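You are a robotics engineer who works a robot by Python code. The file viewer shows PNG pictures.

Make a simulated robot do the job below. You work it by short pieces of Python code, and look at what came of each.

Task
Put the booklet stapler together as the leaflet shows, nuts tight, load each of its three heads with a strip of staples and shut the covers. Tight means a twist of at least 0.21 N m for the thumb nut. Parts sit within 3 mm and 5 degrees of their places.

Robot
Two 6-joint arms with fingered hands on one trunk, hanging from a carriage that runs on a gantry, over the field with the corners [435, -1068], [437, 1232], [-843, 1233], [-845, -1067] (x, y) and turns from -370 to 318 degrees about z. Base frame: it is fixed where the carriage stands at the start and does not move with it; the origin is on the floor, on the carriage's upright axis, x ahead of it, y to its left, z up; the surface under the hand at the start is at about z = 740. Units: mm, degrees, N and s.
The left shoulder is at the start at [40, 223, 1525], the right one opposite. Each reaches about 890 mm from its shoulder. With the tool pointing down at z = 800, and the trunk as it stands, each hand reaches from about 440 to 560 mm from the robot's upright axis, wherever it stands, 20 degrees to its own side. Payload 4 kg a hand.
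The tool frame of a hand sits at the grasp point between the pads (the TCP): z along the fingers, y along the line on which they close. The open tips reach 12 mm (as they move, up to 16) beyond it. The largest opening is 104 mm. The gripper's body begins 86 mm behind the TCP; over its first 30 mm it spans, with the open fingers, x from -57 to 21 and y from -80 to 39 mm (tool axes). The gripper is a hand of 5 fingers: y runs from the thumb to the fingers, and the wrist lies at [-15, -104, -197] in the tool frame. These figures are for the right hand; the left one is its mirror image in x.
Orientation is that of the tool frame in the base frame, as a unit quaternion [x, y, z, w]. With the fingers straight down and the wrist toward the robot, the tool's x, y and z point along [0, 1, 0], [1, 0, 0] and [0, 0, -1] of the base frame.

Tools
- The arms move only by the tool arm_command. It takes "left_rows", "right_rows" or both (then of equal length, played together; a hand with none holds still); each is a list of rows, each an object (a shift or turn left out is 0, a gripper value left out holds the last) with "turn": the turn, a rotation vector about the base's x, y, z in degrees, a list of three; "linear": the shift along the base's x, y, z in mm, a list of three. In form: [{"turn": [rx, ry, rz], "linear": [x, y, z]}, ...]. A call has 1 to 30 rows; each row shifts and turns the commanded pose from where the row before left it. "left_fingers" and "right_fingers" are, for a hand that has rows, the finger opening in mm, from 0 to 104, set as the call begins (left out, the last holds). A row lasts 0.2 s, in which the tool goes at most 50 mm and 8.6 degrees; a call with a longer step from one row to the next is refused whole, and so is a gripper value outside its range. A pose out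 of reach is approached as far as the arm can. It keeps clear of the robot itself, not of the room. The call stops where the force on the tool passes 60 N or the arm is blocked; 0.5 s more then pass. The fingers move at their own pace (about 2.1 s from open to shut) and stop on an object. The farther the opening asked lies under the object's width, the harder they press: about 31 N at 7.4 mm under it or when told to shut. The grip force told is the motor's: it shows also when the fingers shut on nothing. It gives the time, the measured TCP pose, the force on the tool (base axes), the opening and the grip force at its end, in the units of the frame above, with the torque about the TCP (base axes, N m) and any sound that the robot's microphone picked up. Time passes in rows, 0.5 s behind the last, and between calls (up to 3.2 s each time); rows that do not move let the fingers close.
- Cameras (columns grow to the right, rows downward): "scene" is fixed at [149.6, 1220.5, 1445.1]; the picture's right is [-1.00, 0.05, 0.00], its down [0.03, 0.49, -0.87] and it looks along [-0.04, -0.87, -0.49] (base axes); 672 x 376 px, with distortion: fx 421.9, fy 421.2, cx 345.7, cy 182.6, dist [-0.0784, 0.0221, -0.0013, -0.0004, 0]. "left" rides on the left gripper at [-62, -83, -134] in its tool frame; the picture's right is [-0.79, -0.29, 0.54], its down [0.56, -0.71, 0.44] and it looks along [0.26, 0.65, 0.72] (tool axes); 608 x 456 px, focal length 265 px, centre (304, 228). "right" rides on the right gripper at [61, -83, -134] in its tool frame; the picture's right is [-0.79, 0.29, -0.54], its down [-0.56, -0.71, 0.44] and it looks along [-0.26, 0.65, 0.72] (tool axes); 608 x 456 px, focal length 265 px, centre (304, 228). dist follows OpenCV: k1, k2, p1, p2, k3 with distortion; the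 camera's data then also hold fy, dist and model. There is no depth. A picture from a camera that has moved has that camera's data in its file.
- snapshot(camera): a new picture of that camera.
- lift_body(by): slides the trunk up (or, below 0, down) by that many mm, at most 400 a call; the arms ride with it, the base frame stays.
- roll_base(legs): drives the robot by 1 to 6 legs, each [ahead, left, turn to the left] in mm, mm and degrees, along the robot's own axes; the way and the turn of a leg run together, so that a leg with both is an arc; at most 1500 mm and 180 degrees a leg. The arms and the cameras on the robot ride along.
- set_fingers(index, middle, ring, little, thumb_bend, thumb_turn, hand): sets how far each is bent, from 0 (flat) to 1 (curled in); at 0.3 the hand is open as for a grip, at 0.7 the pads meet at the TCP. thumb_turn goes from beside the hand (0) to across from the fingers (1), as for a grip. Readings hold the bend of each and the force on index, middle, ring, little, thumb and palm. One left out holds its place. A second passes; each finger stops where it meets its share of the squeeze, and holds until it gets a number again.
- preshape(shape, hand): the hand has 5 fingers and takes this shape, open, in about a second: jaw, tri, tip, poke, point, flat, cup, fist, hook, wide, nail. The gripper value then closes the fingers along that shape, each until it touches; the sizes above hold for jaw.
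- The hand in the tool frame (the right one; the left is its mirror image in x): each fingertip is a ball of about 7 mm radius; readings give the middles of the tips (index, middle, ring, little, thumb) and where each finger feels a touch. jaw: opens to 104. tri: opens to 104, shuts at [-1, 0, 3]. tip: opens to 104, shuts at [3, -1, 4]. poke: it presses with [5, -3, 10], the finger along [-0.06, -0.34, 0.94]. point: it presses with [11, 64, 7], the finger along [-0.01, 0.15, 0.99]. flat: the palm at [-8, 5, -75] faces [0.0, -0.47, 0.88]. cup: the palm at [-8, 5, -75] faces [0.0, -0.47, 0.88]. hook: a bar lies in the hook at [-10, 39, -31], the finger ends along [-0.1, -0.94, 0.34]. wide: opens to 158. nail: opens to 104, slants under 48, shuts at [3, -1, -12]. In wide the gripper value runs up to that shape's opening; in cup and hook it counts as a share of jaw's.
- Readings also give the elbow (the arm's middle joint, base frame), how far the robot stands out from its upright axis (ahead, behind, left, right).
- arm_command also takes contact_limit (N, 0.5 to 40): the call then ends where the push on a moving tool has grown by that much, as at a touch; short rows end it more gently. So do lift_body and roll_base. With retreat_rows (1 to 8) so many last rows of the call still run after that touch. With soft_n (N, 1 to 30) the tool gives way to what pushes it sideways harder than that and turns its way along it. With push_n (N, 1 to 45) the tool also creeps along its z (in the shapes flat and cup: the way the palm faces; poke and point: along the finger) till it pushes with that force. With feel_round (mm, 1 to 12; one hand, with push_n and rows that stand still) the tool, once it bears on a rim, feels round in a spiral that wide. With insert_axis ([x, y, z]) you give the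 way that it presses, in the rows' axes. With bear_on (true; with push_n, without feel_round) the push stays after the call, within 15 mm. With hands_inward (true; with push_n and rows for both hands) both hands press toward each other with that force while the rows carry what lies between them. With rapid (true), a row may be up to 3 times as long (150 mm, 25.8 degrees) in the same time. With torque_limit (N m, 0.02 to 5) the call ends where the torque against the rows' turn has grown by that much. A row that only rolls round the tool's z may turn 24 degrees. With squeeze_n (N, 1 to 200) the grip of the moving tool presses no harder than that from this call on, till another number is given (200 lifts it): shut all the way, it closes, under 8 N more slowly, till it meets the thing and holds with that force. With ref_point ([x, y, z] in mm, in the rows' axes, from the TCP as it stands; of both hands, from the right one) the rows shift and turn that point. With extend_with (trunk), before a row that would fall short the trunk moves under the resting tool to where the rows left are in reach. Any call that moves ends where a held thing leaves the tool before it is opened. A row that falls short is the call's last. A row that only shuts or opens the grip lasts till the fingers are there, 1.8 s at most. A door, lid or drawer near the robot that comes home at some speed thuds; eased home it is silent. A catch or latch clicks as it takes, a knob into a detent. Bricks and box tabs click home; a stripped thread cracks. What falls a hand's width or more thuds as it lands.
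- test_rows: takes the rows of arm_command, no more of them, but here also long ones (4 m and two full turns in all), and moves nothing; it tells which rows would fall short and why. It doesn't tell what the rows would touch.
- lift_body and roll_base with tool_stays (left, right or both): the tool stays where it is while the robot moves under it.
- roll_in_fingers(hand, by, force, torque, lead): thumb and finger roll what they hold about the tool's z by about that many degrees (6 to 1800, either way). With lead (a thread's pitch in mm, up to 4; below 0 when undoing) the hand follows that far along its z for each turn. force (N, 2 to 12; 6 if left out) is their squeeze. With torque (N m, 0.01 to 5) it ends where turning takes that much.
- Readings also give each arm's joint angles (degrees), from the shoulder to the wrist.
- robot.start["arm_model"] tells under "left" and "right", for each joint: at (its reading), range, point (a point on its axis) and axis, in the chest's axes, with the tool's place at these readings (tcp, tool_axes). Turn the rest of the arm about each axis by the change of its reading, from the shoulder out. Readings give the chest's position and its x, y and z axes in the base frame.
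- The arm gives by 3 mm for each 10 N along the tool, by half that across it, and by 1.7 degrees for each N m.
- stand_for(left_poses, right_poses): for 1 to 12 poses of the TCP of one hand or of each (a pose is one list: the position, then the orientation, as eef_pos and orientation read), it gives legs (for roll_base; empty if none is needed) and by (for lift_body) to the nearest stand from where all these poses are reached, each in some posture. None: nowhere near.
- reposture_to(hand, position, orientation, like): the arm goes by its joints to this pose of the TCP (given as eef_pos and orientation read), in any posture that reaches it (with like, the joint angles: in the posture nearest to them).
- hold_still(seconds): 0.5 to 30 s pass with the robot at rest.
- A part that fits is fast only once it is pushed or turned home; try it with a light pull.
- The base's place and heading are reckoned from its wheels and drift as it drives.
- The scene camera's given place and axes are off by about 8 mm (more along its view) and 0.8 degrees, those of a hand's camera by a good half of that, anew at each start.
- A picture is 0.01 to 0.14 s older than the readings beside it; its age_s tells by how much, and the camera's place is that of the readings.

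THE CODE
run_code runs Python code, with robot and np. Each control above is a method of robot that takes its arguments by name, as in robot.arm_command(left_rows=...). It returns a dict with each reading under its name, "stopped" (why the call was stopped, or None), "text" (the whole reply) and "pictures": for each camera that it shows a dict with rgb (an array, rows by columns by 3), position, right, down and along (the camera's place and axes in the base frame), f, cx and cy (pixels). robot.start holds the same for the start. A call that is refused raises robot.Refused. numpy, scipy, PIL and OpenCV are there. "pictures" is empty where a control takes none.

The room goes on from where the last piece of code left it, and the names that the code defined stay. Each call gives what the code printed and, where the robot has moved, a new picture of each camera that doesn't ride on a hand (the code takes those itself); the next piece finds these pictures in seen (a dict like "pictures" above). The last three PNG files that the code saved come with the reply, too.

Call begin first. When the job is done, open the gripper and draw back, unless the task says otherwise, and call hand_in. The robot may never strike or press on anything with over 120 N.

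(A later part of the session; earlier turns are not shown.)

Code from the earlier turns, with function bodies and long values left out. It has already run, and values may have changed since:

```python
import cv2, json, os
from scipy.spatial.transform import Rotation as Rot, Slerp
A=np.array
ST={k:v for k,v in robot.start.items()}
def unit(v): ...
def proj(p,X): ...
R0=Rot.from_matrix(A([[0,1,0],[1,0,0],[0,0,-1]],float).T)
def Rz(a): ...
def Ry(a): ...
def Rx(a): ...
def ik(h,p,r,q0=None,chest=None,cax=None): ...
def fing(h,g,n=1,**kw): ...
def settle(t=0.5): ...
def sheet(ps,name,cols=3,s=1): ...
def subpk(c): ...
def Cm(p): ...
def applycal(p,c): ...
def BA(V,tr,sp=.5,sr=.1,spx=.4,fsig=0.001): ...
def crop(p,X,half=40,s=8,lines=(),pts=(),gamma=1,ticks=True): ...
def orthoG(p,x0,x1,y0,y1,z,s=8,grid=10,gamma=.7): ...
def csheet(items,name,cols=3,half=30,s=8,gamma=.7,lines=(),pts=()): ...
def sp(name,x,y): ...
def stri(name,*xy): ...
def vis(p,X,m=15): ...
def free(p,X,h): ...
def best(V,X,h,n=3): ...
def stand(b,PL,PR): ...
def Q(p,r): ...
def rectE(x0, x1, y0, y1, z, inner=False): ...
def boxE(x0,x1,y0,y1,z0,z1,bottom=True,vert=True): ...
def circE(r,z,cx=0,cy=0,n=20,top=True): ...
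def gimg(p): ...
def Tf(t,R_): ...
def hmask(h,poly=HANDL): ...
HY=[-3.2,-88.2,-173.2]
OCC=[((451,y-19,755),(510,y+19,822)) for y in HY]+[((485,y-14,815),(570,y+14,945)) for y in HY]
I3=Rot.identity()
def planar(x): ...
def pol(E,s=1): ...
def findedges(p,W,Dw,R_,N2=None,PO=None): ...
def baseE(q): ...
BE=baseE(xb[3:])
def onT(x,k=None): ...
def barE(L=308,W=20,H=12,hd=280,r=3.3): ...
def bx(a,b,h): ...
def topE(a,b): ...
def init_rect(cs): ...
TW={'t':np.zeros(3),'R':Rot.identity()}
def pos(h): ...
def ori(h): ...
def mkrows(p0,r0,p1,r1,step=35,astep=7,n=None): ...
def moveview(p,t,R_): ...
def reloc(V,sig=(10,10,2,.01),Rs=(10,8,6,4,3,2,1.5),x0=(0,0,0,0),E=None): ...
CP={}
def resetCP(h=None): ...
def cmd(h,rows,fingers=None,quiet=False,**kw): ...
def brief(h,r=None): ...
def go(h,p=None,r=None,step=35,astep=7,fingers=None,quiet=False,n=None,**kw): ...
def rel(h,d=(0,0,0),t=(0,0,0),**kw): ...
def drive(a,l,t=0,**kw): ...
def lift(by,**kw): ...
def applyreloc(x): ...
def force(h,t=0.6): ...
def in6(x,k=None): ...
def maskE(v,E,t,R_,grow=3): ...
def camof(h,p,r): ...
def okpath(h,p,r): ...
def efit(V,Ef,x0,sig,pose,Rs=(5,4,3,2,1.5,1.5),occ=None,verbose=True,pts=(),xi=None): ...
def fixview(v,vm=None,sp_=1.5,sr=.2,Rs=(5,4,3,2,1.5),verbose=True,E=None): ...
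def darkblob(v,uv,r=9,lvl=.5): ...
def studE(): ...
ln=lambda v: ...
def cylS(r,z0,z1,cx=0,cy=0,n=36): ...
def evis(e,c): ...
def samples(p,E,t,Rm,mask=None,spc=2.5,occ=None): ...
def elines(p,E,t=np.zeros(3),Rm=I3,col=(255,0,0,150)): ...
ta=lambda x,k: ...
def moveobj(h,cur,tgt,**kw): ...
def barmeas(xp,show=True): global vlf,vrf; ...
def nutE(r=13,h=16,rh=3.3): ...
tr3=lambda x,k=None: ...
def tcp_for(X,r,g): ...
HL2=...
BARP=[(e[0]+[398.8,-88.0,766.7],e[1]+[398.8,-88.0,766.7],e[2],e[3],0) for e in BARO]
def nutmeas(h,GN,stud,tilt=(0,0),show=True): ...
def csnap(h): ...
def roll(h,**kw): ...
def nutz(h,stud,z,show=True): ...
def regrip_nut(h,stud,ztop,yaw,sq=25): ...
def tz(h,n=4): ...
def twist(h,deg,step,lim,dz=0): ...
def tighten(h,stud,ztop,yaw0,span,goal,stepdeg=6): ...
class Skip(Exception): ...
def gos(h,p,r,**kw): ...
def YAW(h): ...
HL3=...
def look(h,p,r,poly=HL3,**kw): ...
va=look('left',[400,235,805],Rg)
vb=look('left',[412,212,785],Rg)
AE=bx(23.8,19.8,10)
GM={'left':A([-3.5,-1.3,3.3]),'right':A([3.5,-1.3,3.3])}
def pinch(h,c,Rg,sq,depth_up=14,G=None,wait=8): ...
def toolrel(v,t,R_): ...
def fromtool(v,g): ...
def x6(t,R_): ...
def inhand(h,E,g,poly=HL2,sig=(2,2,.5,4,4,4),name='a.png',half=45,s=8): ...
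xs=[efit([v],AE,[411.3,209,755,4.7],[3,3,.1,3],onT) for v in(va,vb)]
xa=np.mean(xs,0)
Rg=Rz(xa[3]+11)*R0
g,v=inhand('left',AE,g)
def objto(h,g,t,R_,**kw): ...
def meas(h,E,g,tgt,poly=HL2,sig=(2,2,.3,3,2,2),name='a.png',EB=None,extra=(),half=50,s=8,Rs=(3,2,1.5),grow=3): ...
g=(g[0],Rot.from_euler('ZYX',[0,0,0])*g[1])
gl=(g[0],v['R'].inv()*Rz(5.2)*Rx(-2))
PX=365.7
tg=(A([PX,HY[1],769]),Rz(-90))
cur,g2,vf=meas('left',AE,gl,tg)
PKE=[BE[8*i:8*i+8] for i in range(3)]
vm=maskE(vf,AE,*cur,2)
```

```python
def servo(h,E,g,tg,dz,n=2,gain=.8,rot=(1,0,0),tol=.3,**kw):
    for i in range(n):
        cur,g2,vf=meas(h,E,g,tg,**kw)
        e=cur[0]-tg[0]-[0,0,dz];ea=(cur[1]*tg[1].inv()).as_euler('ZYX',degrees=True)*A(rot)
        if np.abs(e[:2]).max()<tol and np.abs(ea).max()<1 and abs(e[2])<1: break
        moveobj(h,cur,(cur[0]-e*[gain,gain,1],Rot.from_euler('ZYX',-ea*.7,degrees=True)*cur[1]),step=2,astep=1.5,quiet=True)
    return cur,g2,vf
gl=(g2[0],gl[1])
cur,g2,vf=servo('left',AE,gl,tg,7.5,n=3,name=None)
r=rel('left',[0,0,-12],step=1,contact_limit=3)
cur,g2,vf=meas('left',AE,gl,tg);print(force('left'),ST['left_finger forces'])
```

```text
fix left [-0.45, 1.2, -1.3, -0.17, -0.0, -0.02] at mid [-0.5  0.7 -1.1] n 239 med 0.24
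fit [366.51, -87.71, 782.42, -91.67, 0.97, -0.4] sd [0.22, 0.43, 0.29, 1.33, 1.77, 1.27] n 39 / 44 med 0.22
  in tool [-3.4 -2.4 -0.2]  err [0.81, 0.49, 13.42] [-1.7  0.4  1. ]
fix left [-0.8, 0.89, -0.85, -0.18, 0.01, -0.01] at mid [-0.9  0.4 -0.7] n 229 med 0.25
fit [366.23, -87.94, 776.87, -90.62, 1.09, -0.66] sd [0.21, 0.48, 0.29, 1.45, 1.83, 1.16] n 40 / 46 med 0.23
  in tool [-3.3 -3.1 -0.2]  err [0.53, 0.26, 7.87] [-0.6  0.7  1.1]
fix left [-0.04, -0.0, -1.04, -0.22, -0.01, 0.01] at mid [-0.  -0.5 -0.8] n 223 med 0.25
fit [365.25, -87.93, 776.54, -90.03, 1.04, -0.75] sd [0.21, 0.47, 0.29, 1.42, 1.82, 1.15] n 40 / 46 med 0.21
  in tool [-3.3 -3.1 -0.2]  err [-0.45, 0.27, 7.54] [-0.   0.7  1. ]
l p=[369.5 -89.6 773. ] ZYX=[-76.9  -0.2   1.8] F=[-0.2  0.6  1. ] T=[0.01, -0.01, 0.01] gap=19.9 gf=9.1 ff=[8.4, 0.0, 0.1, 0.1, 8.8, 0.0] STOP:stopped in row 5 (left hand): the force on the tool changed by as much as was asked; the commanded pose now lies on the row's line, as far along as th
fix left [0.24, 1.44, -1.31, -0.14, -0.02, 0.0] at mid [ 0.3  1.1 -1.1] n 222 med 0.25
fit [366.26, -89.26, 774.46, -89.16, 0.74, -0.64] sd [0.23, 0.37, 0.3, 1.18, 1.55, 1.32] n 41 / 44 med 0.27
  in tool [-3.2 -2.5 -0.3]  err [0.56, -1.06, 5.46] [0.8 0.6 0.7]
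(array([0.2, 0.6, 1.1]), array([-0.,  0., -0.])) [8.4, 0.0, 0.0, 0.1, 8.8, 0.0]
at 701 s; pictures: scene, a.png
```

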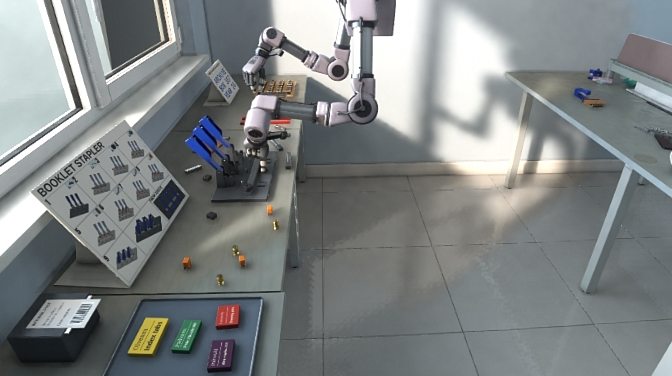

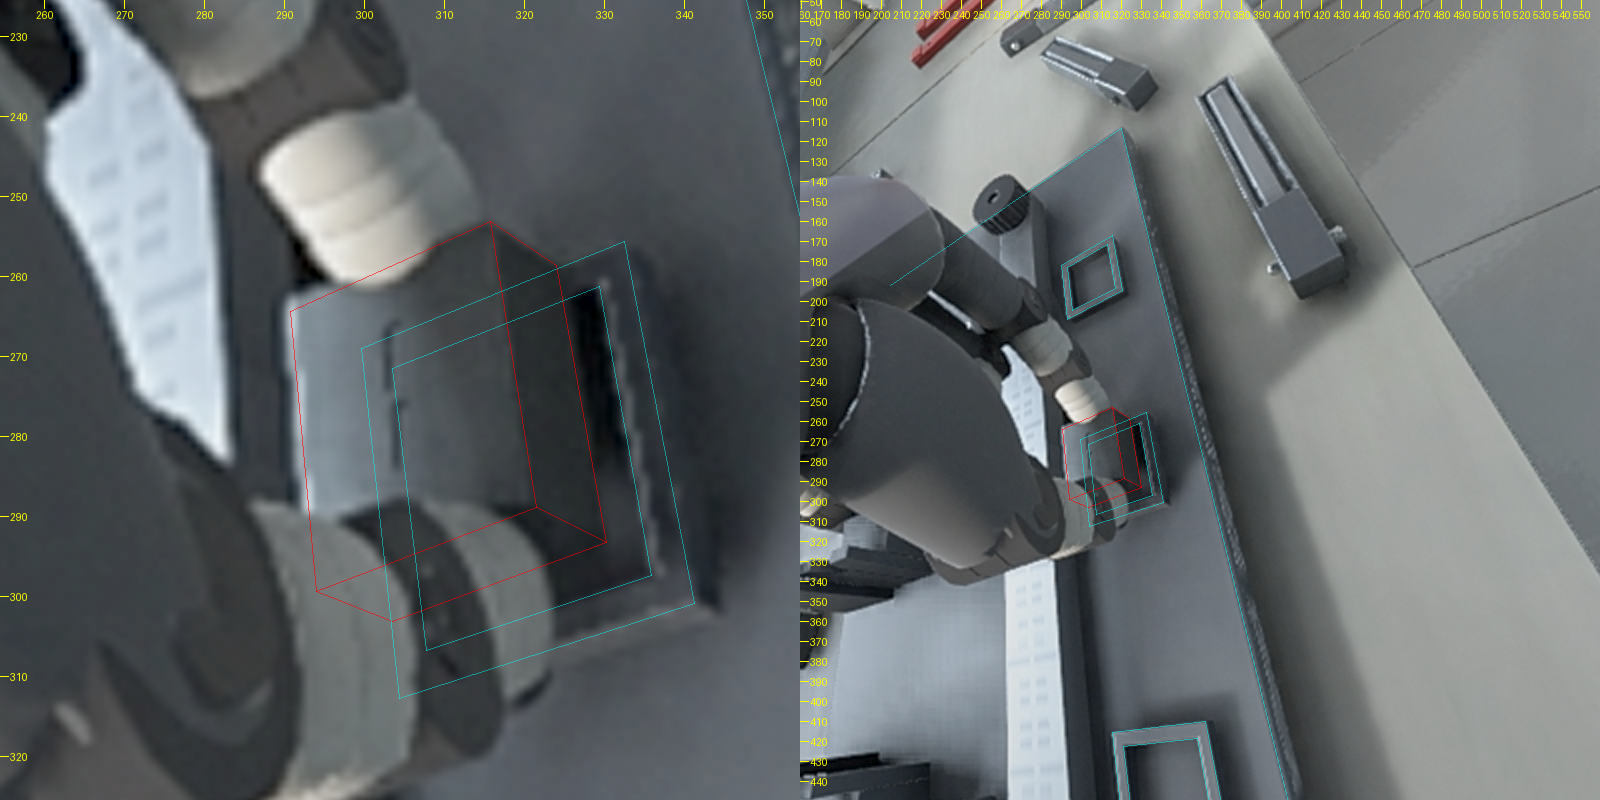

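```python
def rowsW(ds): return [{'linear':TW['R'].apply(A(d,float)).tolist()} for d in ds]
r=cmd('left',rowsW([[-.15,.3,0]]*4+[[0,0,0]]*8),push_n=2.5)
cur,g2,vf=meas('left',AE,gl,tg);print(force('left'),ST['left_finger forces'])
```

```text
l p=[369.  -90.1 773.4] ZYX=[-76.9  -0.2   1.8] F=[-0.5 -0.7  2.3] T=[-0.04, -0.03, 0.0] gap=19.9 gf=8.9 ff=[8.9, 0.1, 0.1, 0.0, 8.7, 0.1]
fix left [-0.27, 0.48, -1.23, -0.18, 0.01, 0.01] at mid [-0.3  0.  -1. ] n 223 med 0.25
fit [366.04, -88.5, 774.0, -89.59, 0.75, -1.93] sd [0.22, 0.5, 0.29, 1.35, 1.8, 1.19] n 38 / 41 med 0.23
  in tool [-3.3 -2.5 -0.2]  err [0.34, -0.3, 5.0] [0.4 1.9 0.8]
(array([-1. , -0.5,  3.2]), array([-0. ,  0.1, -0. ])) [8.8, 0.1, 0.0, 0.1, 8.7, 0.0]
at 705 s; pictures: scene, a.png
```

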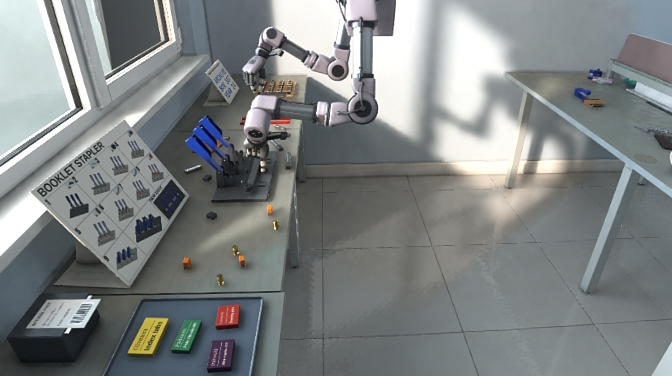

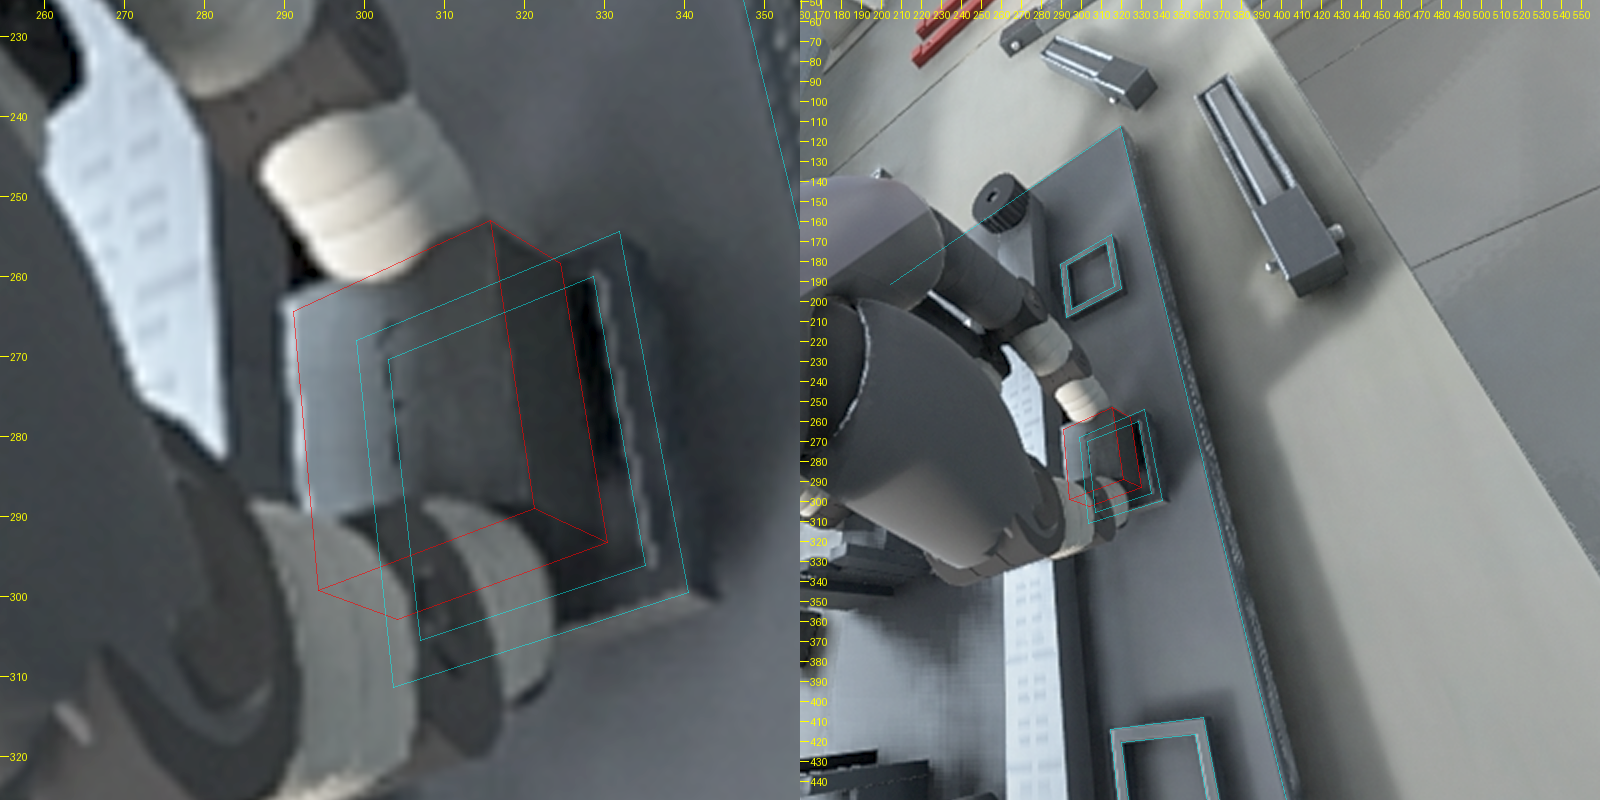

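```python
rel('left',[0,0,3],step=1,quiet=True)
rel('left',[0,0,25],step=6,quiet=True)
pl=CP['left']
drive(0,150,tool_stays='left');brief('left');print(ST['left_joint angles'])
def obsposes(h,X,yaws,tilts,xs,zs,ys,rolls=(0,),n=6):
    out=[]
    for yaw in yaws:
     for tilt in tilts:
      for roll in rolls:
       for x_ in xs:
        for z_ in zs:
         for y_ in ys:
          r=Rz(yaw)*Ry(tilt)*Rx(roll)*R0;p=A([x_,y_,z_],float);c=camof(h,p,r)
          if not free(c,A(X),h): continue
          q,e,m=ik(h,p,r,[10,0,0,70,70*(1 if h=='right' else -1),-50,-yaw])
          if e<1 and q[1]>-10 and m>3: out.append((round(np.linalg.norm(c['position']-X)),yaw,tilt,roll,p,c['position'],proj(c,X)));break
    out.sort(key=lambda a:a[0])
    for o in out[:n]: print(o)
    return out
o=obsposes('right',(PX,-88,765),(40,60,80),(-20,-35),(360,420),(800,),range(-200,-420,-20))
```

```text
base [0.9, -228.5, -0.6] [1.2, -226.4, 1323.8] None L [369.2 -96.6 800.3] R [ 442.9 -426.3  901.8]
l p=[369.2 -96.6 800.3] ZYX=[-77.1  -0.2   1.8] F=[ 0.5  0.3 -0.8] T=[0.01, 0.03, 0.01] gap=19.7 gf=9.5 ff=[8.6, 0.1, 0.0, 0.0, 8.5, 0.0]
[-5.2, -8.3, 0.0, 110.5, 27.6, -94.5, -73.8]
(275, 60, -35, 0, array([ 420., -240.,  800.]), array([ 294.7, -334.9,  862.2]), array([163. , 181.3]))
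(283, 80, -35, 0, array([ 420., -220.,  800.]), array([ 334.8, -352.1,  862.2]), array([212.7, 206.6]))
(292, 40, -35, 0, array([ 420., -300.,  800.]), array([ 269.8, -346.4,  862.2]), array([ 71.3, 127.1]))
(296, 80, -35, 0, array([ 360., -220.,  800.]), array([ 274.8, -352.1,  862.2]), array([262.3, 235.3]))
(313, 60, -35, 0, array([ 360., -260.,  800.]), array([ 234.7, -354.9,  862.2]), array([216. , 197.1]))
(317, 40, -35, 0, array([ 360., -300.,  800.]), array([ 209.8, -346.4,  862.2]), array([145.1, 153.8]))
at 710 s; pictures: scene
```

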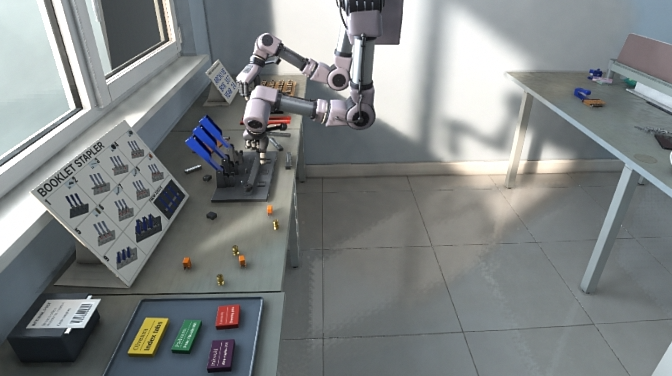

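```python
gos('right',[430,-330,850],Rz(65)*Ry(-20)*R0)
gos('right',[430,-265,820],Rz(70)*Ry(-35)*R0)
settle();v=csnap('left');xr=reloc([maskE(v,AE,*fromtool(v,gl),5)],(8,8,1,1));vr=csnap('right');xr2=reloc([vr],(8,8,1,1),x0=xr,Rs=(3,2,1.5))
applyreloc((xr+xr2)/2)
objto('left',gl,tg[0]+[0,0,10],tg[1],step=6)
cur,g2,vf=meas('left',AE,gl,tg,name=None)
vr=csnap('right');vrf=fixview(vr,maskE(vr,AE,*cur,3),Rs=(3,2,1.5))
sheet([crop(vrf,cur[0]-[0,0,10],30,14,gamma=.7),crop(vrf,cur[0]-[0,0,10],30,14,elines(vrf,AE,*cur)+elines(vrf,BE,col=(0,255,255,120)),gamma=.7)],'a.png',2)
```

```text
r p=[ 427.7 -329.5  849.2] ZYX=[ 65.  -19.7  -0.1] F=[-0.1 -0.5  0.3] T=[-0.03, 0.0, -0.02] gap=19.9 gf=0.1 ff=[0.0, 0.0, 0.0, 0.0, 0.0, 0.1]
r p=[ 429.  -265.8  820.4] ZYX=[ 69.7 -35.2   0.2] F=[-0.6 -0.2  0.4] T=[-0.02, -0.01, -0.01] gap=19.9 gf=0.0 ff=[0.0, 0.0, 0.0, 0.0, 0.0, 0.0]
fit [-0.33, 0.88, 0.07, 0.12] sd [0.11, 0.09, 0.06, 0.22] n 247 / 255 med 0.24
fit [-1.5, -0.77, 0.08, 0.31] sd [0.11, 0.3, 0.05, 0.24] n 257 / 289 med 0.23
TW [-0.5 -0.8  0.9] -0.01
l p=[369.4 -90.7 778.9] ZYX=[-78.6  -0.1   1.7] F=[ 0.3  0.4 -0.3] T=[0.01, -0.01, 0.0] gap=19.7 gf=9.5 ff=[8.5, 0.0, 0.1, 0.0, 8.5, 0.0]
fix left [1.16, 0.21, -1.5, -0.13, -0.06, -0.05] at mid [ 1.2 -0.2 -1.2] n 224 med 0.24
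fit [364.38, -89.0, 779.91, -88.24, 0.21, 0.15] sd [0.22, 0.35, 0.3, 1.14, 1.61, 1.29] n 41 / 48 med 0.28
  in tool [-4.1 -2.6 -0.3]  err [-1.32, -0.8, 10.91] [ 1.8 -0.2  0.2]
fix right [-0.09, -0.6, -0.33, 0.1, 0.14, 0.01] at mid [-0.5 -0.4 -0. ] n 213 med 0.22
at 715 s; pictures: scene, a.png
```

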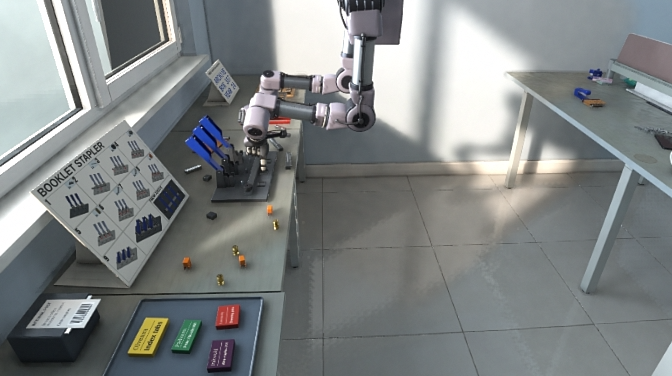

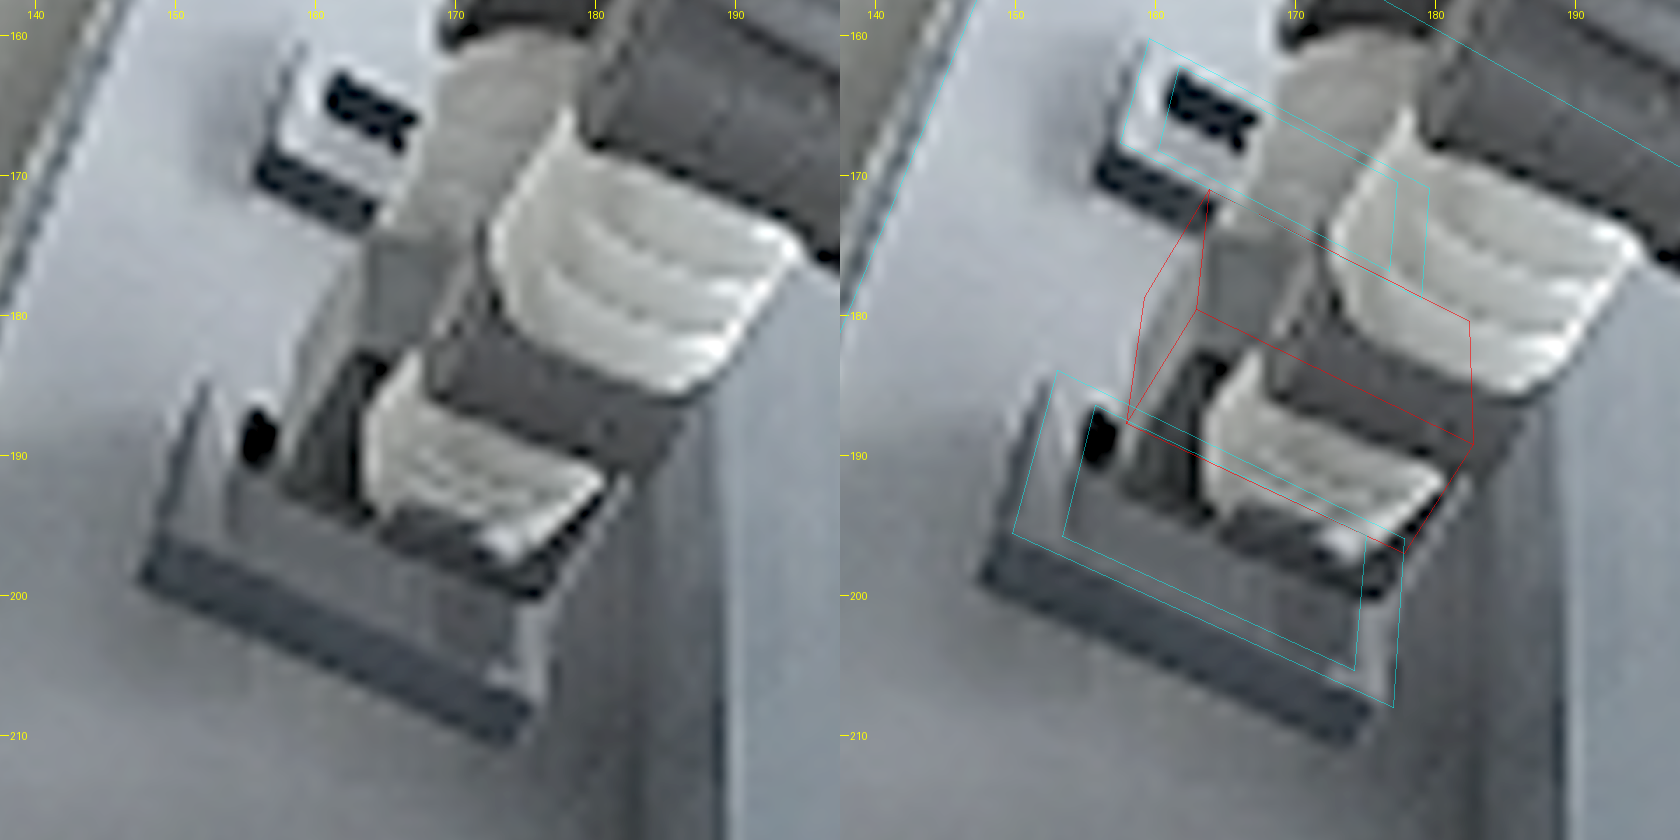

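```python
def fingermask(v,h,tcp,R_,tips,grow=1.5):
    # mask the other hand's thumb and index as capsules
    m=np.zeros((456,608),np.uint8);sx=-1 if h=='left' else 1
    for k,dirn in((0,A([sx*.1,.72,-.68])),(4,A([0,-.45,-.9]))):
        for s in np.arange(0,45,2.5):
            X=tcp+R_.apply(A(tips[k])+unit(dirn)*s);d=(X-v['position'])@v['along']
            cv2.circle(m,tuple(np.round(proj(v,X)).astype(int).tolist()),int((7.3+s*.12)*v['f']/d+grow),1,-1)
    q=dict(v);q['mask']=v['mask']|m;return q
vrm=fingermask(vrf,'left',vf['tcp'],vf['R'],ST['left_fingertips'],0)
x0=x6(*cur);x0[:3]+=unit(cur[0]-vf['position'])*3
x=efit([vf,vrm],lambda x:bx(23.8,19.8,x[6]),[*x0,11],[2,2,2,3,2,2,2],in6,Rs=(3,2,1.5,1.5),pts=[(1,(11.9,-9.9,0),(163.3,182.5),.5),(1,(-11.9,-9.9,0),(163.7,174.5),.7)])
E=bx(23.8,19.8,x[6]);cur=in6(x);print(toolrel(vf,*cur)[0])
sheet([crop(vf,cur[0],30,14,elines(vf,E,*cur),gamma=.6),crop(vrf,cur[0]-[0,0,10],30,14,elines(vrf,E,*cur),gamma=.7)],'a.png',2)
```

```text
fit [365.74, -90.64, 777.18, -88.69, -0.73, -0.26, 11.32] sd [0.2, 0.34, 0.38, 0.99, 1.35, 1.19, 0.55] n 54 / 61 med 0.28 pt [[-0.4, 0.3], [0.2, -0.0]]
[-3.2 -0.7  2.5]
at 715 s; pictures: a.png
```

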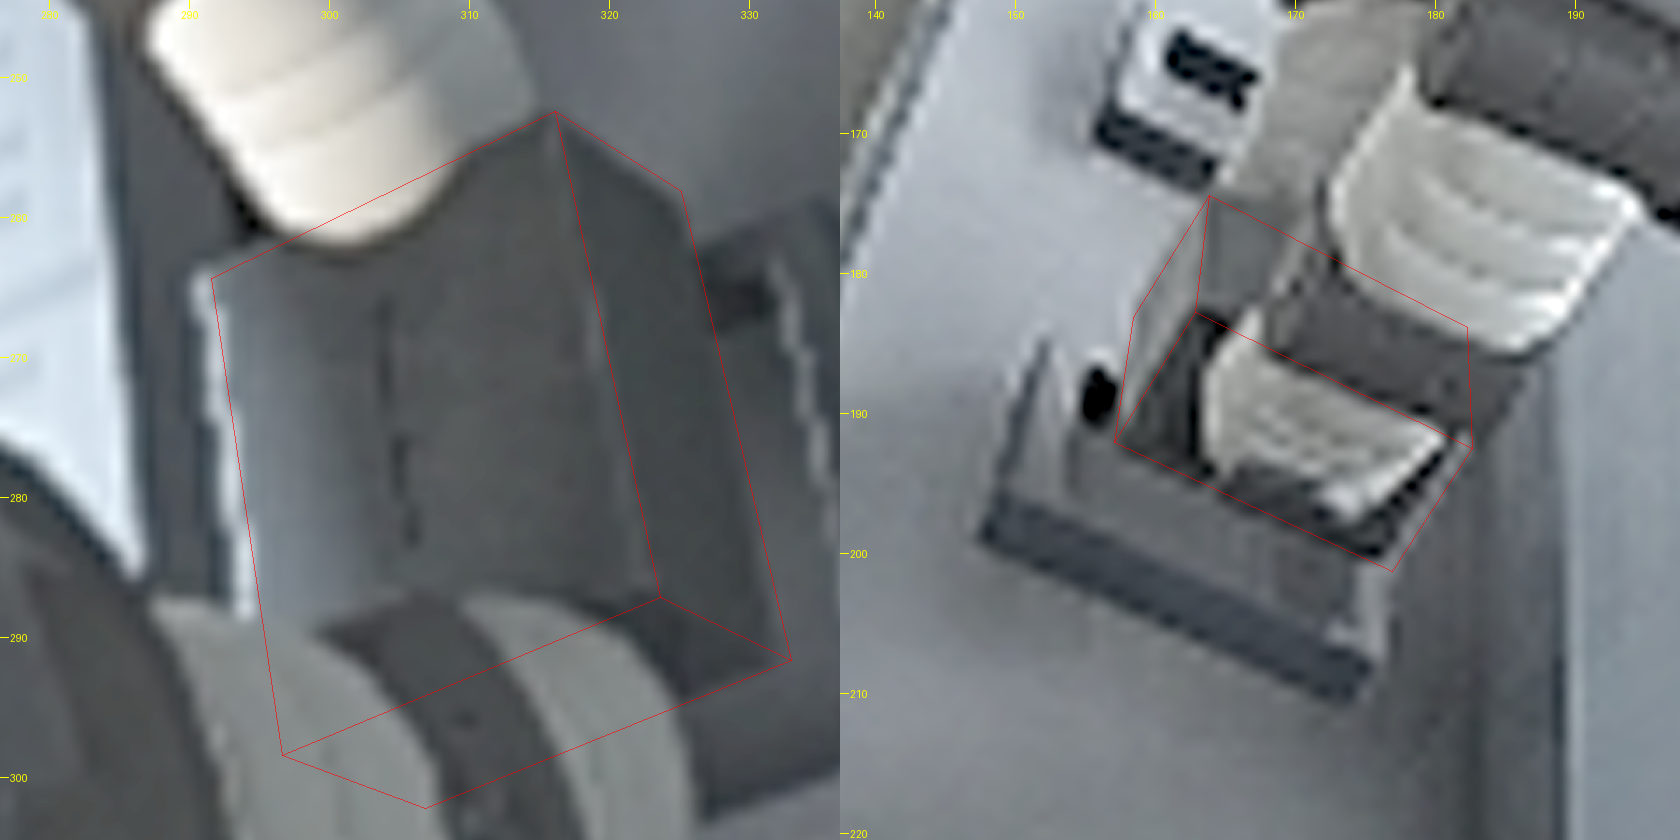

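```python
AE=bx(24,20,11.7);gl=toolrel(vf,*cur)
OTH={'left':'right','right':'left'}
def meas(h,E,g,tgt,poly=HL2,sig=(1.5,1.5,.5,3,2,2),name='a.png',EB=None,extra=(),half=36,s=11,Rs=(3,2,1.5),grow=3,two=True,half2=None):
    settle();v=csnap(h);v['mask']=hmask(h,poly);t,R_=fromtool(v,g)
    vf=fixview(v,maskE(v,E,t,R_,grow),Rs=(4,3,2,1.5),E=EB,verbose=False);V=[vf];fx=[vf['fix']]
    if two:
        o=csnap(OTH[h]);t,R_=fromtool(vf,g);om=fingermask(o,h,vf['tcp'],vf['R'],ST[h+'_fingertips'],1)
        of=fixview(o,maskE(om,E,t,R_,2),Rs=(3,2,1.5),E=EB,verbose=False);fx.append(of['fix'])
        V.append(fingermask(of,h,vf['tcp'],vf['R'],ST[h+'_fingertips'],0))
    x=efit(V,E,x6(*fromtool(vf,g)),sig,in6,Rs=Rs,verbose=False);t,R_=in6(x);g2=toolrel(vf,t,R_)
    print('  tool',g2[0],' err',np.round(t-tgt[0],2).tolist(),np.round((R_*tgt[1].inv()).as_euler('ZYX',degrees=True),1),'n',efit.n,'med',round(efit.med,2),'fix',*fx)
    ln=lambda w:elines(w,E,t,R_)+elines(w,BE if EB is None else EB,col=(0,255,255,120))+[l for e in extra for l in elines(w,e,col=(0,255,0,150))]
    h2=half2 or half*2//3
    if name: sheet([crop(vf,t,half,s,ln(vf),gamma=.6),crop(V[1],t,h2,half*s//h2,ln(V[1]),gamma=.7) if two else crop(vf,(360,250),half*s//2,2,ln(vf),gamma=.7)],name,2)
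    meas.V=V
    return (t,R_),g2,vf
tg=(A([PX,HY[1],766.3]),Rz(-90))
cur,g2,vf=servo('left',AE,gl,tg,7,n=4,name=None)
r=rel('left',[0,0,-9],step=1,contact_limit=3)
cur,g2,vf=meas('left',AE,gl,tg);print(force('left'),ST['left_finger forces'])
```

```text
tool [-2.6 -0.5  2.5]  err [0.55, -2.67, 10.88] [-0.8  0.2 -0.4] n 52 med 0.31 fix [ 1.3 -0.3 -1.2] [-0.5 -0.4 -0. ]
  tool [-2.5 -0.6  2.6]  err [1.1, -0.33, 6.92] [-0.  -0.6 -0.2] n 54 med 0.28 fix [ 1.1  0.  -0.3] [-0.5 -0.5  0. ]
  tool [-2.9 -0.6  2.6]  err [-0.76, -0.44, 7.58] [-0.3  1.8 -0.8] n 55 med 0.43 fix [-0.2  0.5 -0.2] [-0.5 -0.5  0.1]
  tool [-2.5 -0.7  2.6]  err [0.73, 0.69, 6.41] [ 0.1 -0.4 -0.5] n 54 med 0.28 fix [-0.3  0.9 -0.7] [-0.5 -0.5 -0.1]
l p=[368.5 -88.6 767.8] ZYX=[-78.   -0.2   1.7] F=[-0.3  0.   0.3] T=[-0.01, -0.01, -0.02] gap=19.0 gf=9.1 ff=[9.7, 0.0, 0.1, 0.1, 8.6, 0.1] STOP:stopped in row 10 (left hand): the force on the tool changed by as much as was asked; the commanded pose now lies on the row's line, as far along as t
  tool [-2.4 -0.6  2.5]  err [0.08, -0.11, 0.88] [-0.6 -1.3 -0.6] n 48 med 0.35 fix [ 0.4  0.4 -1.4] [-0.5 -0.5 -0. ]
(array([-0.5, -0.9,  0.3]), array([-0.,  0.,  0.])) [9.5, 0.0, 0.1, 0.0, 8.5, 0.1]
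at 723 s; pictures: scene, a.png
```

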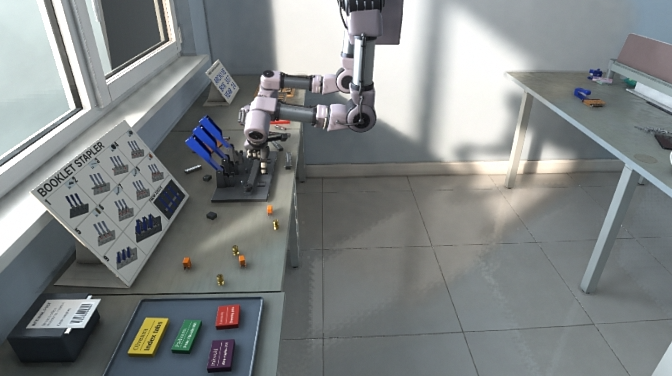

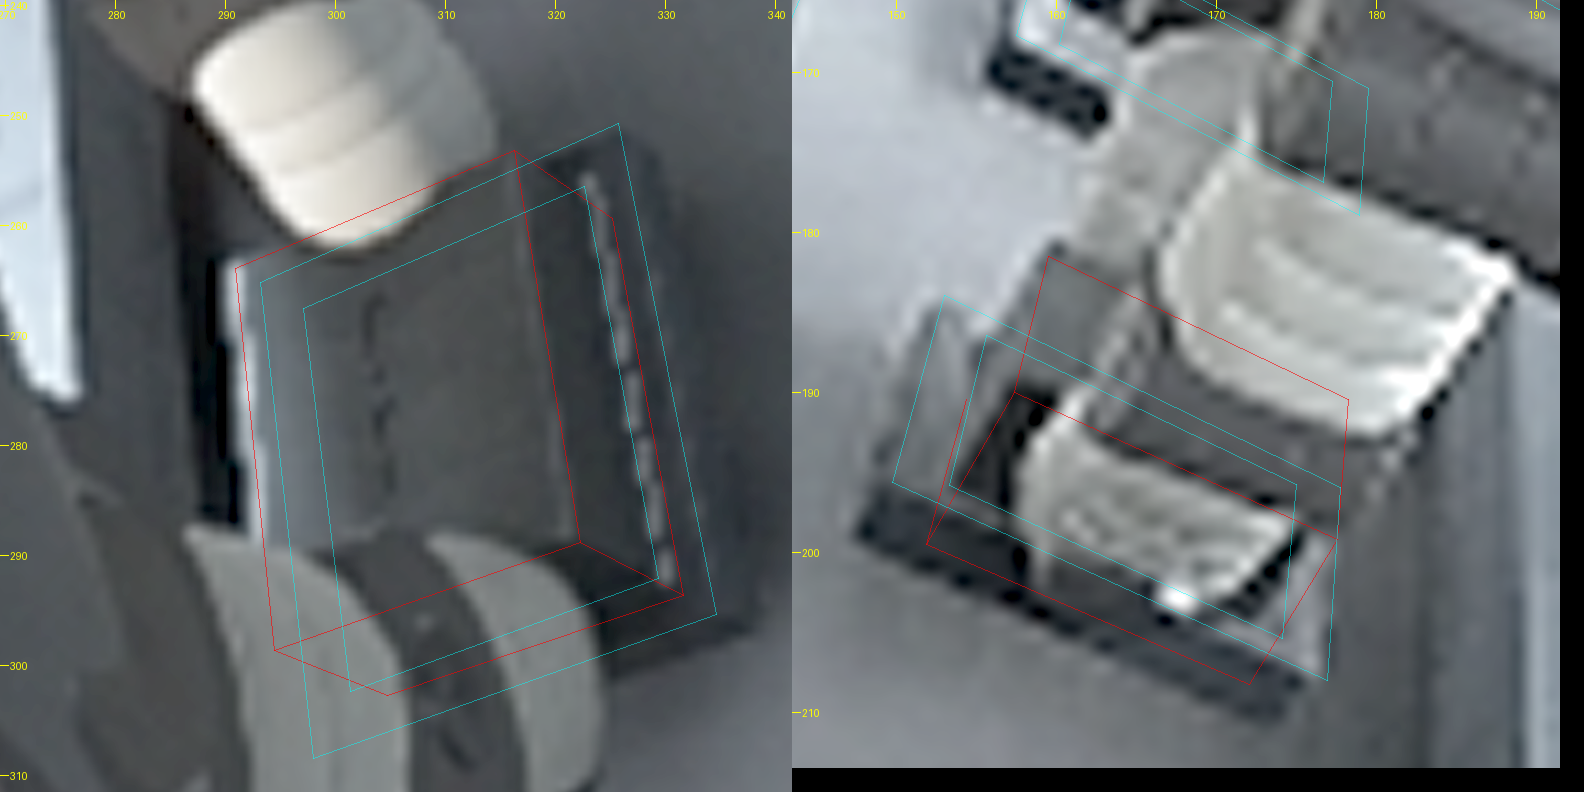

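```python
fing('left',34,4)
rel('left',[0,0,30],step=5,quiet=True)
def check(E,tgt,hs=('left','right'),name='a.png',half=30,s=12,sig=(1.5,1.5,2,3,3,3),EB=None,Rs=(3,2,1.5)):
    settle();V=[]
    for h in hs:
        v=csnap(h);v['mask']=hmask(h,HL3);v=fingermask(v,OTH[h],pos(OTH[h]),ori(OTH[h]),ST[OTH[h]+'_fingertips'],1)
        V.append(fixview(v,maskE(v,E,*tgt,2),Rs=(3,2,1.5),verbose=False,E=EB))
    x=efit(V,E,x6(*tgt),sig,in6,Rs=Rs,verbose=False);t,R_=in6(x)
    print('check err',np.round(t-tgt[0],2).tolist(),np.round((R_*tgt[1].inv()).as_euler('ZYX',degrees=True),1),'n',efit.n,'med',round(efit.med,2))
    if name: sheet([crop(v,t,half,s,elines(v,E,t,R_),gamma=.6) for v in V],name,2)
    check.V=V
    return t,R_
AE2=bx(24,20,6.5)
c=check(AE2,tg)
```

```text
l p=[368.5 -88.7 767.6] ZYX=[-77.9  -0.1   1.7] F=[-1.1  0.2  0.2] T=[0.01, -0.02, 0.02] gap=34.4 gf=0.0 ff=[0.0, 0.0, 0.0, 0.1, 0.0, 0.0]
check err [-0.55, 0.6, 1.31] [-0.2  2.8  0.1] n 81 med 0.3
at 727 s; pictures: scene, a.png
```

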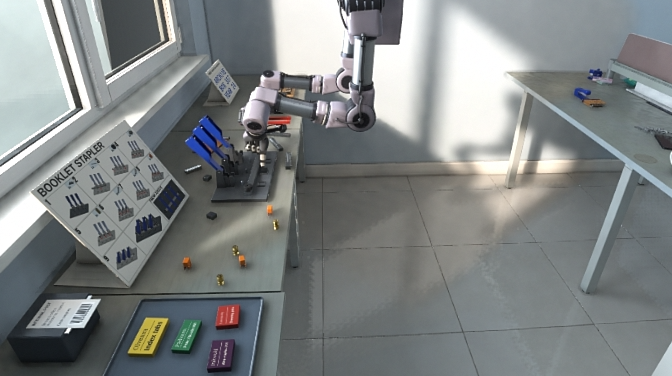

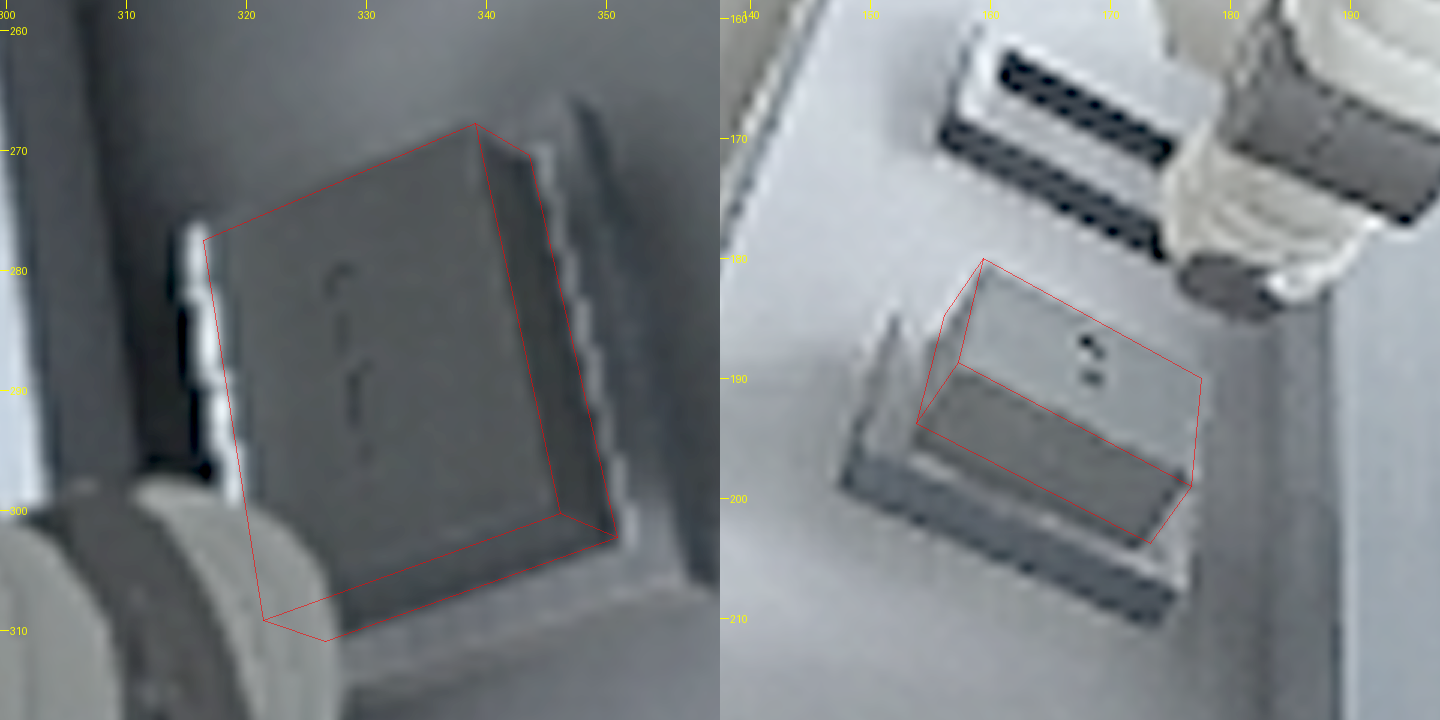

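```python
def press(h,X,Rg,N=8,up=8):
    fing(h,6,5,quiet=True,squeeze_n=5)
    G=A([-3 if h=='left' else 3,-1,11.])
    gos(h,tcp_for(A(X)+[0,0,up],Rg,G),Rg,step=10,quiet=True)
    r=rel(h,[0,0,-up-4],step=1,contact_limit=2.5,quiet=True);z0=pos(h)[2]
    r=cmd(h,[{'linear':[0,0,0]}]*10,push_n=N);print('touch z',round(z0-11,1),'pressed z',round(pos(h)[2]-11,1))
    rel(h,[0,0,30],step=5,quiet=True)
press('left',[PX,HY[1],767],Rz(-79)*R0)
fing('left',40,5,quiet=True)
c=check(AE2,tg,name='a.png')
```

```text
l p=[369.7 -89.8 777.7] ZYX=[-78.7  -0.1   0.3] F=[-2.3  1.2  8.2] T=[-0.06, 0.04, -0.01] gap=5.6 gf=0.1 ff=[8.2, 0.0, 0.0, 0.0, 2.9, 0.0]
touch z 767.4 pressed z 766.7
check err [-0.29, -0.32, 1.33] [-0.1  3.3  0.5] n 80 med 0.34
at 740 s; pictures: scene, a.png
```

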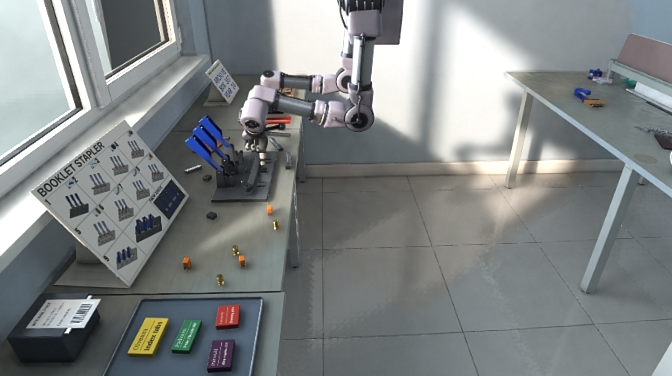

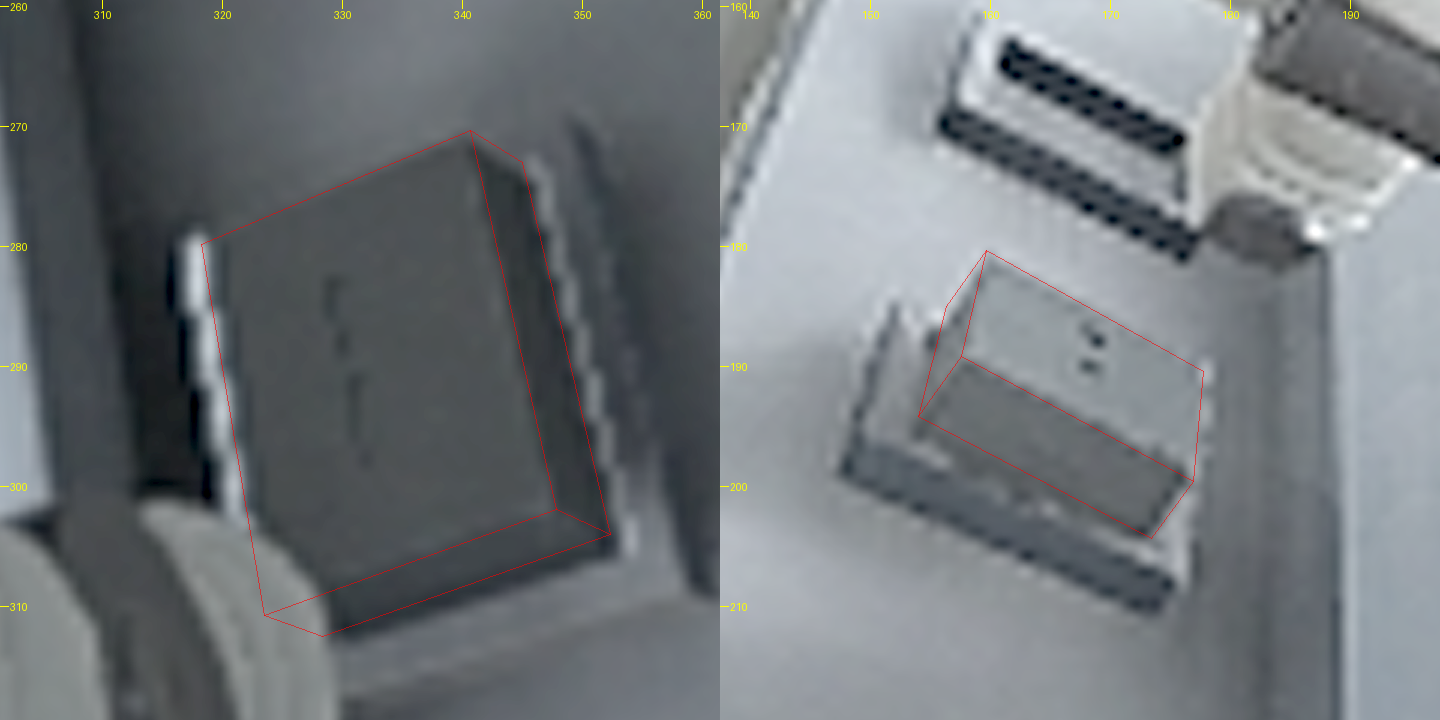

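```python
gos('left',[380,20,840],Rz(-60)*R0,quiet=True)
Rg=Rz(-18)*R0
gos('left',[440,180,840],Rg,quiet=True)
va=look('left',[478,190,805],Rg)
vb=look('left',[494,170,785],Rg)
xs=[efit([v],AE,[492,165,752.6,-29],[3,3,.1,3],onT,Rs=(6,5,4,3,2,1.5)) for v in(va,vb)];xa=np.mean(xs,0)
sheet([crop(v,x[:3],35,7,elines(v,AE,*onT(x)),gamma=.7) for v,x in zip((va,vb),xs)],'b.png',2)
assert np.abs(xs[0]-xs[1])[:2].max()<2 and efit.n>25
Rg=Rz(xa[3]+11)*R0
pinch('left',xa[:3]-[0,0,1.8],Rg,9)
g=(ori('left').inv().apply(xa[:3]-CP['left'][0]),ori('left').inv()*Rz(xa[3]));print(g[0])
rel('left',[0,0,25],step=5,quiet=True)
g,v=inhand('left',AE,g,sig=(2,2,.5,3,2,2),half=35,s=7)
```

```text
fit [492.91, 167.02, 752.6, -29.43] sd [0.23, 0.18, 0.1, 1.29] n 49 / 54 med 0.16
fit [494.66, 167.41, 752.61, -29.2] sd [0.23, 0.17, 0.1, 1.26] n 45 / 51 med 0.2
l p=[497.5 169.6 753.1] ZYX=[-18.2  -0.2   0.1] F=[0.3 0.1 0.3] T=[-0.02, -0.02, 0.01] gap=17.0 gf=8.8 ff=[9.1, 0.1, 0.1, 0.0, 9.1, 0.1]
[-3.4 -1.6  1.2]
fit [497.27, 167.81, 778.98, -31.43, -0.36, -1.35] sd [0.47, 0.25, 0.48, 1.49, 1.63, 1.24] n 36 / 40 med 0.26
in tool [-3.8  0.5  1.3]
at 753 s; pictures: scene, b.png, a.png
```

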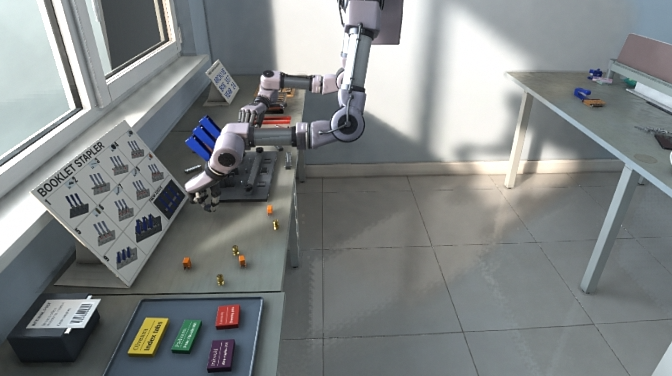

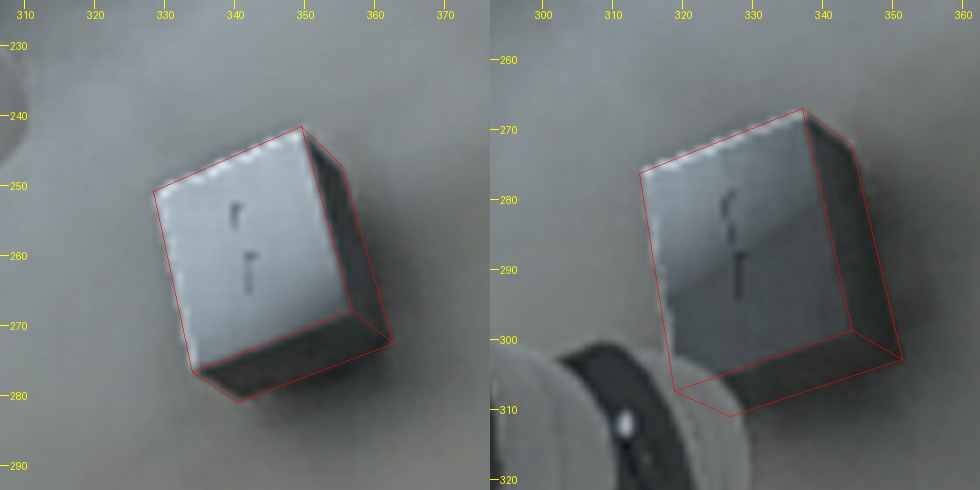

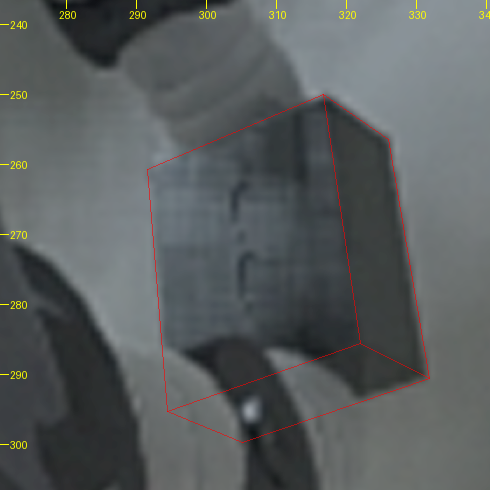

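```python
gl=g
gos('left',[440,165,830],Rz(-30)*R0,step=25,quiet=True)
gos('left',[370,110,830],Rz(-60)*R0,step=25,quiet=True)
tg=(A([PX,HY[0],766.6]),Rz(-90))
objto('left',gl,tg[0]+[0,0,45],tg[1],step=25,quiet=True)
objto('left',gl,tg[0]+[0,0,11],tg[1],step=6,quiet=True)
cur,g2,vf=meas('left',AE,gl,tg,sig=(1.5,1.5,1.5,3,2,2),name='b.png')
gl=((g2[0]+gl[0])/2,gl[1])
cur,g2,vf=servo('left',AE,gl,tg,7,n=4,gain=.6,tol=.4,name=None)
r=rel('left',[0,0,-9],step=1,contact_limit=3)
cur,g2,vf=meas('left',AE,gl,tg);print(force('left'),ST['left_finger forces'])
```

```text
tool [-4.6  0.2 -0.5]  err [-0.66, 1.88, 14.12] [-1.5 -1.7  0.1] n 46 med 0.31 fix [ 0.2  0.  -1.5] [-0.2 -0.3 -0.1]
  tool [-4.3  0.7  0.4]  err [0.46, 0.15, 11.57] [-1.4 -2.1  0.2] n 47 med 0.29 fix [-0.3  1.4 -0.2] [-0.3 -0.3 -0.1]
  tool [-4.5  0.3  0. ]  err [-0.72, 1.35, 9.02] [-0.2 -2.1 -0.1] n 46 med 0.26 fix [ 1.2  0.3 -1.5] [-0.3 -0.2 -0.2]
  tool [-4.5 -0.3  0.1]  err [-0.84, 0.6, 6.38] [ 0.6 -1.9 -0.1] n 49 med 0.34 fix [1.  1.2 0.2] [-0.2 -0.3 -0.1]
  tool [-4.5  0.3  0.4]  err [-0.37, -0.24, 6.53] [ 1.3 -2.   0.9] n 57 med 0.31 fix [ 0.   1.  -0.9] [-0.3 -0.3 -0.1]
l p=[368.2  -2.4 770.5] ZYX=[-76.9  -0.2   1.4] F=[0.6 0.1 1.1] T=[-0.02, 0.02, 0.0] gap=17.2 gf=9.0 ff=[9.2, 0.0, 0.0, 0.0, 9.0, 0.0] STOP:stopped in row 6 (left hand): the force on the tool changed by as much as was asked; the commanded pose now lies on the row's line, as far along as th
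  tool [-4.3 -0.1  0.2]  err [-0.34, 0.2, 4.42] [-1.   0.1 -0.2] n 49 med 0.21 fix [-0.4  0.4 -1. ] [-0.3 -0.2 -0.2]
(array([ 0.8, -0.5,  0.6]), array([-0., -0., -0.])) [9.2, 0.0, 0.0, 0.1, 9.0, 0.0]
at 767 s; pictures: scene, b.png, a.png
```

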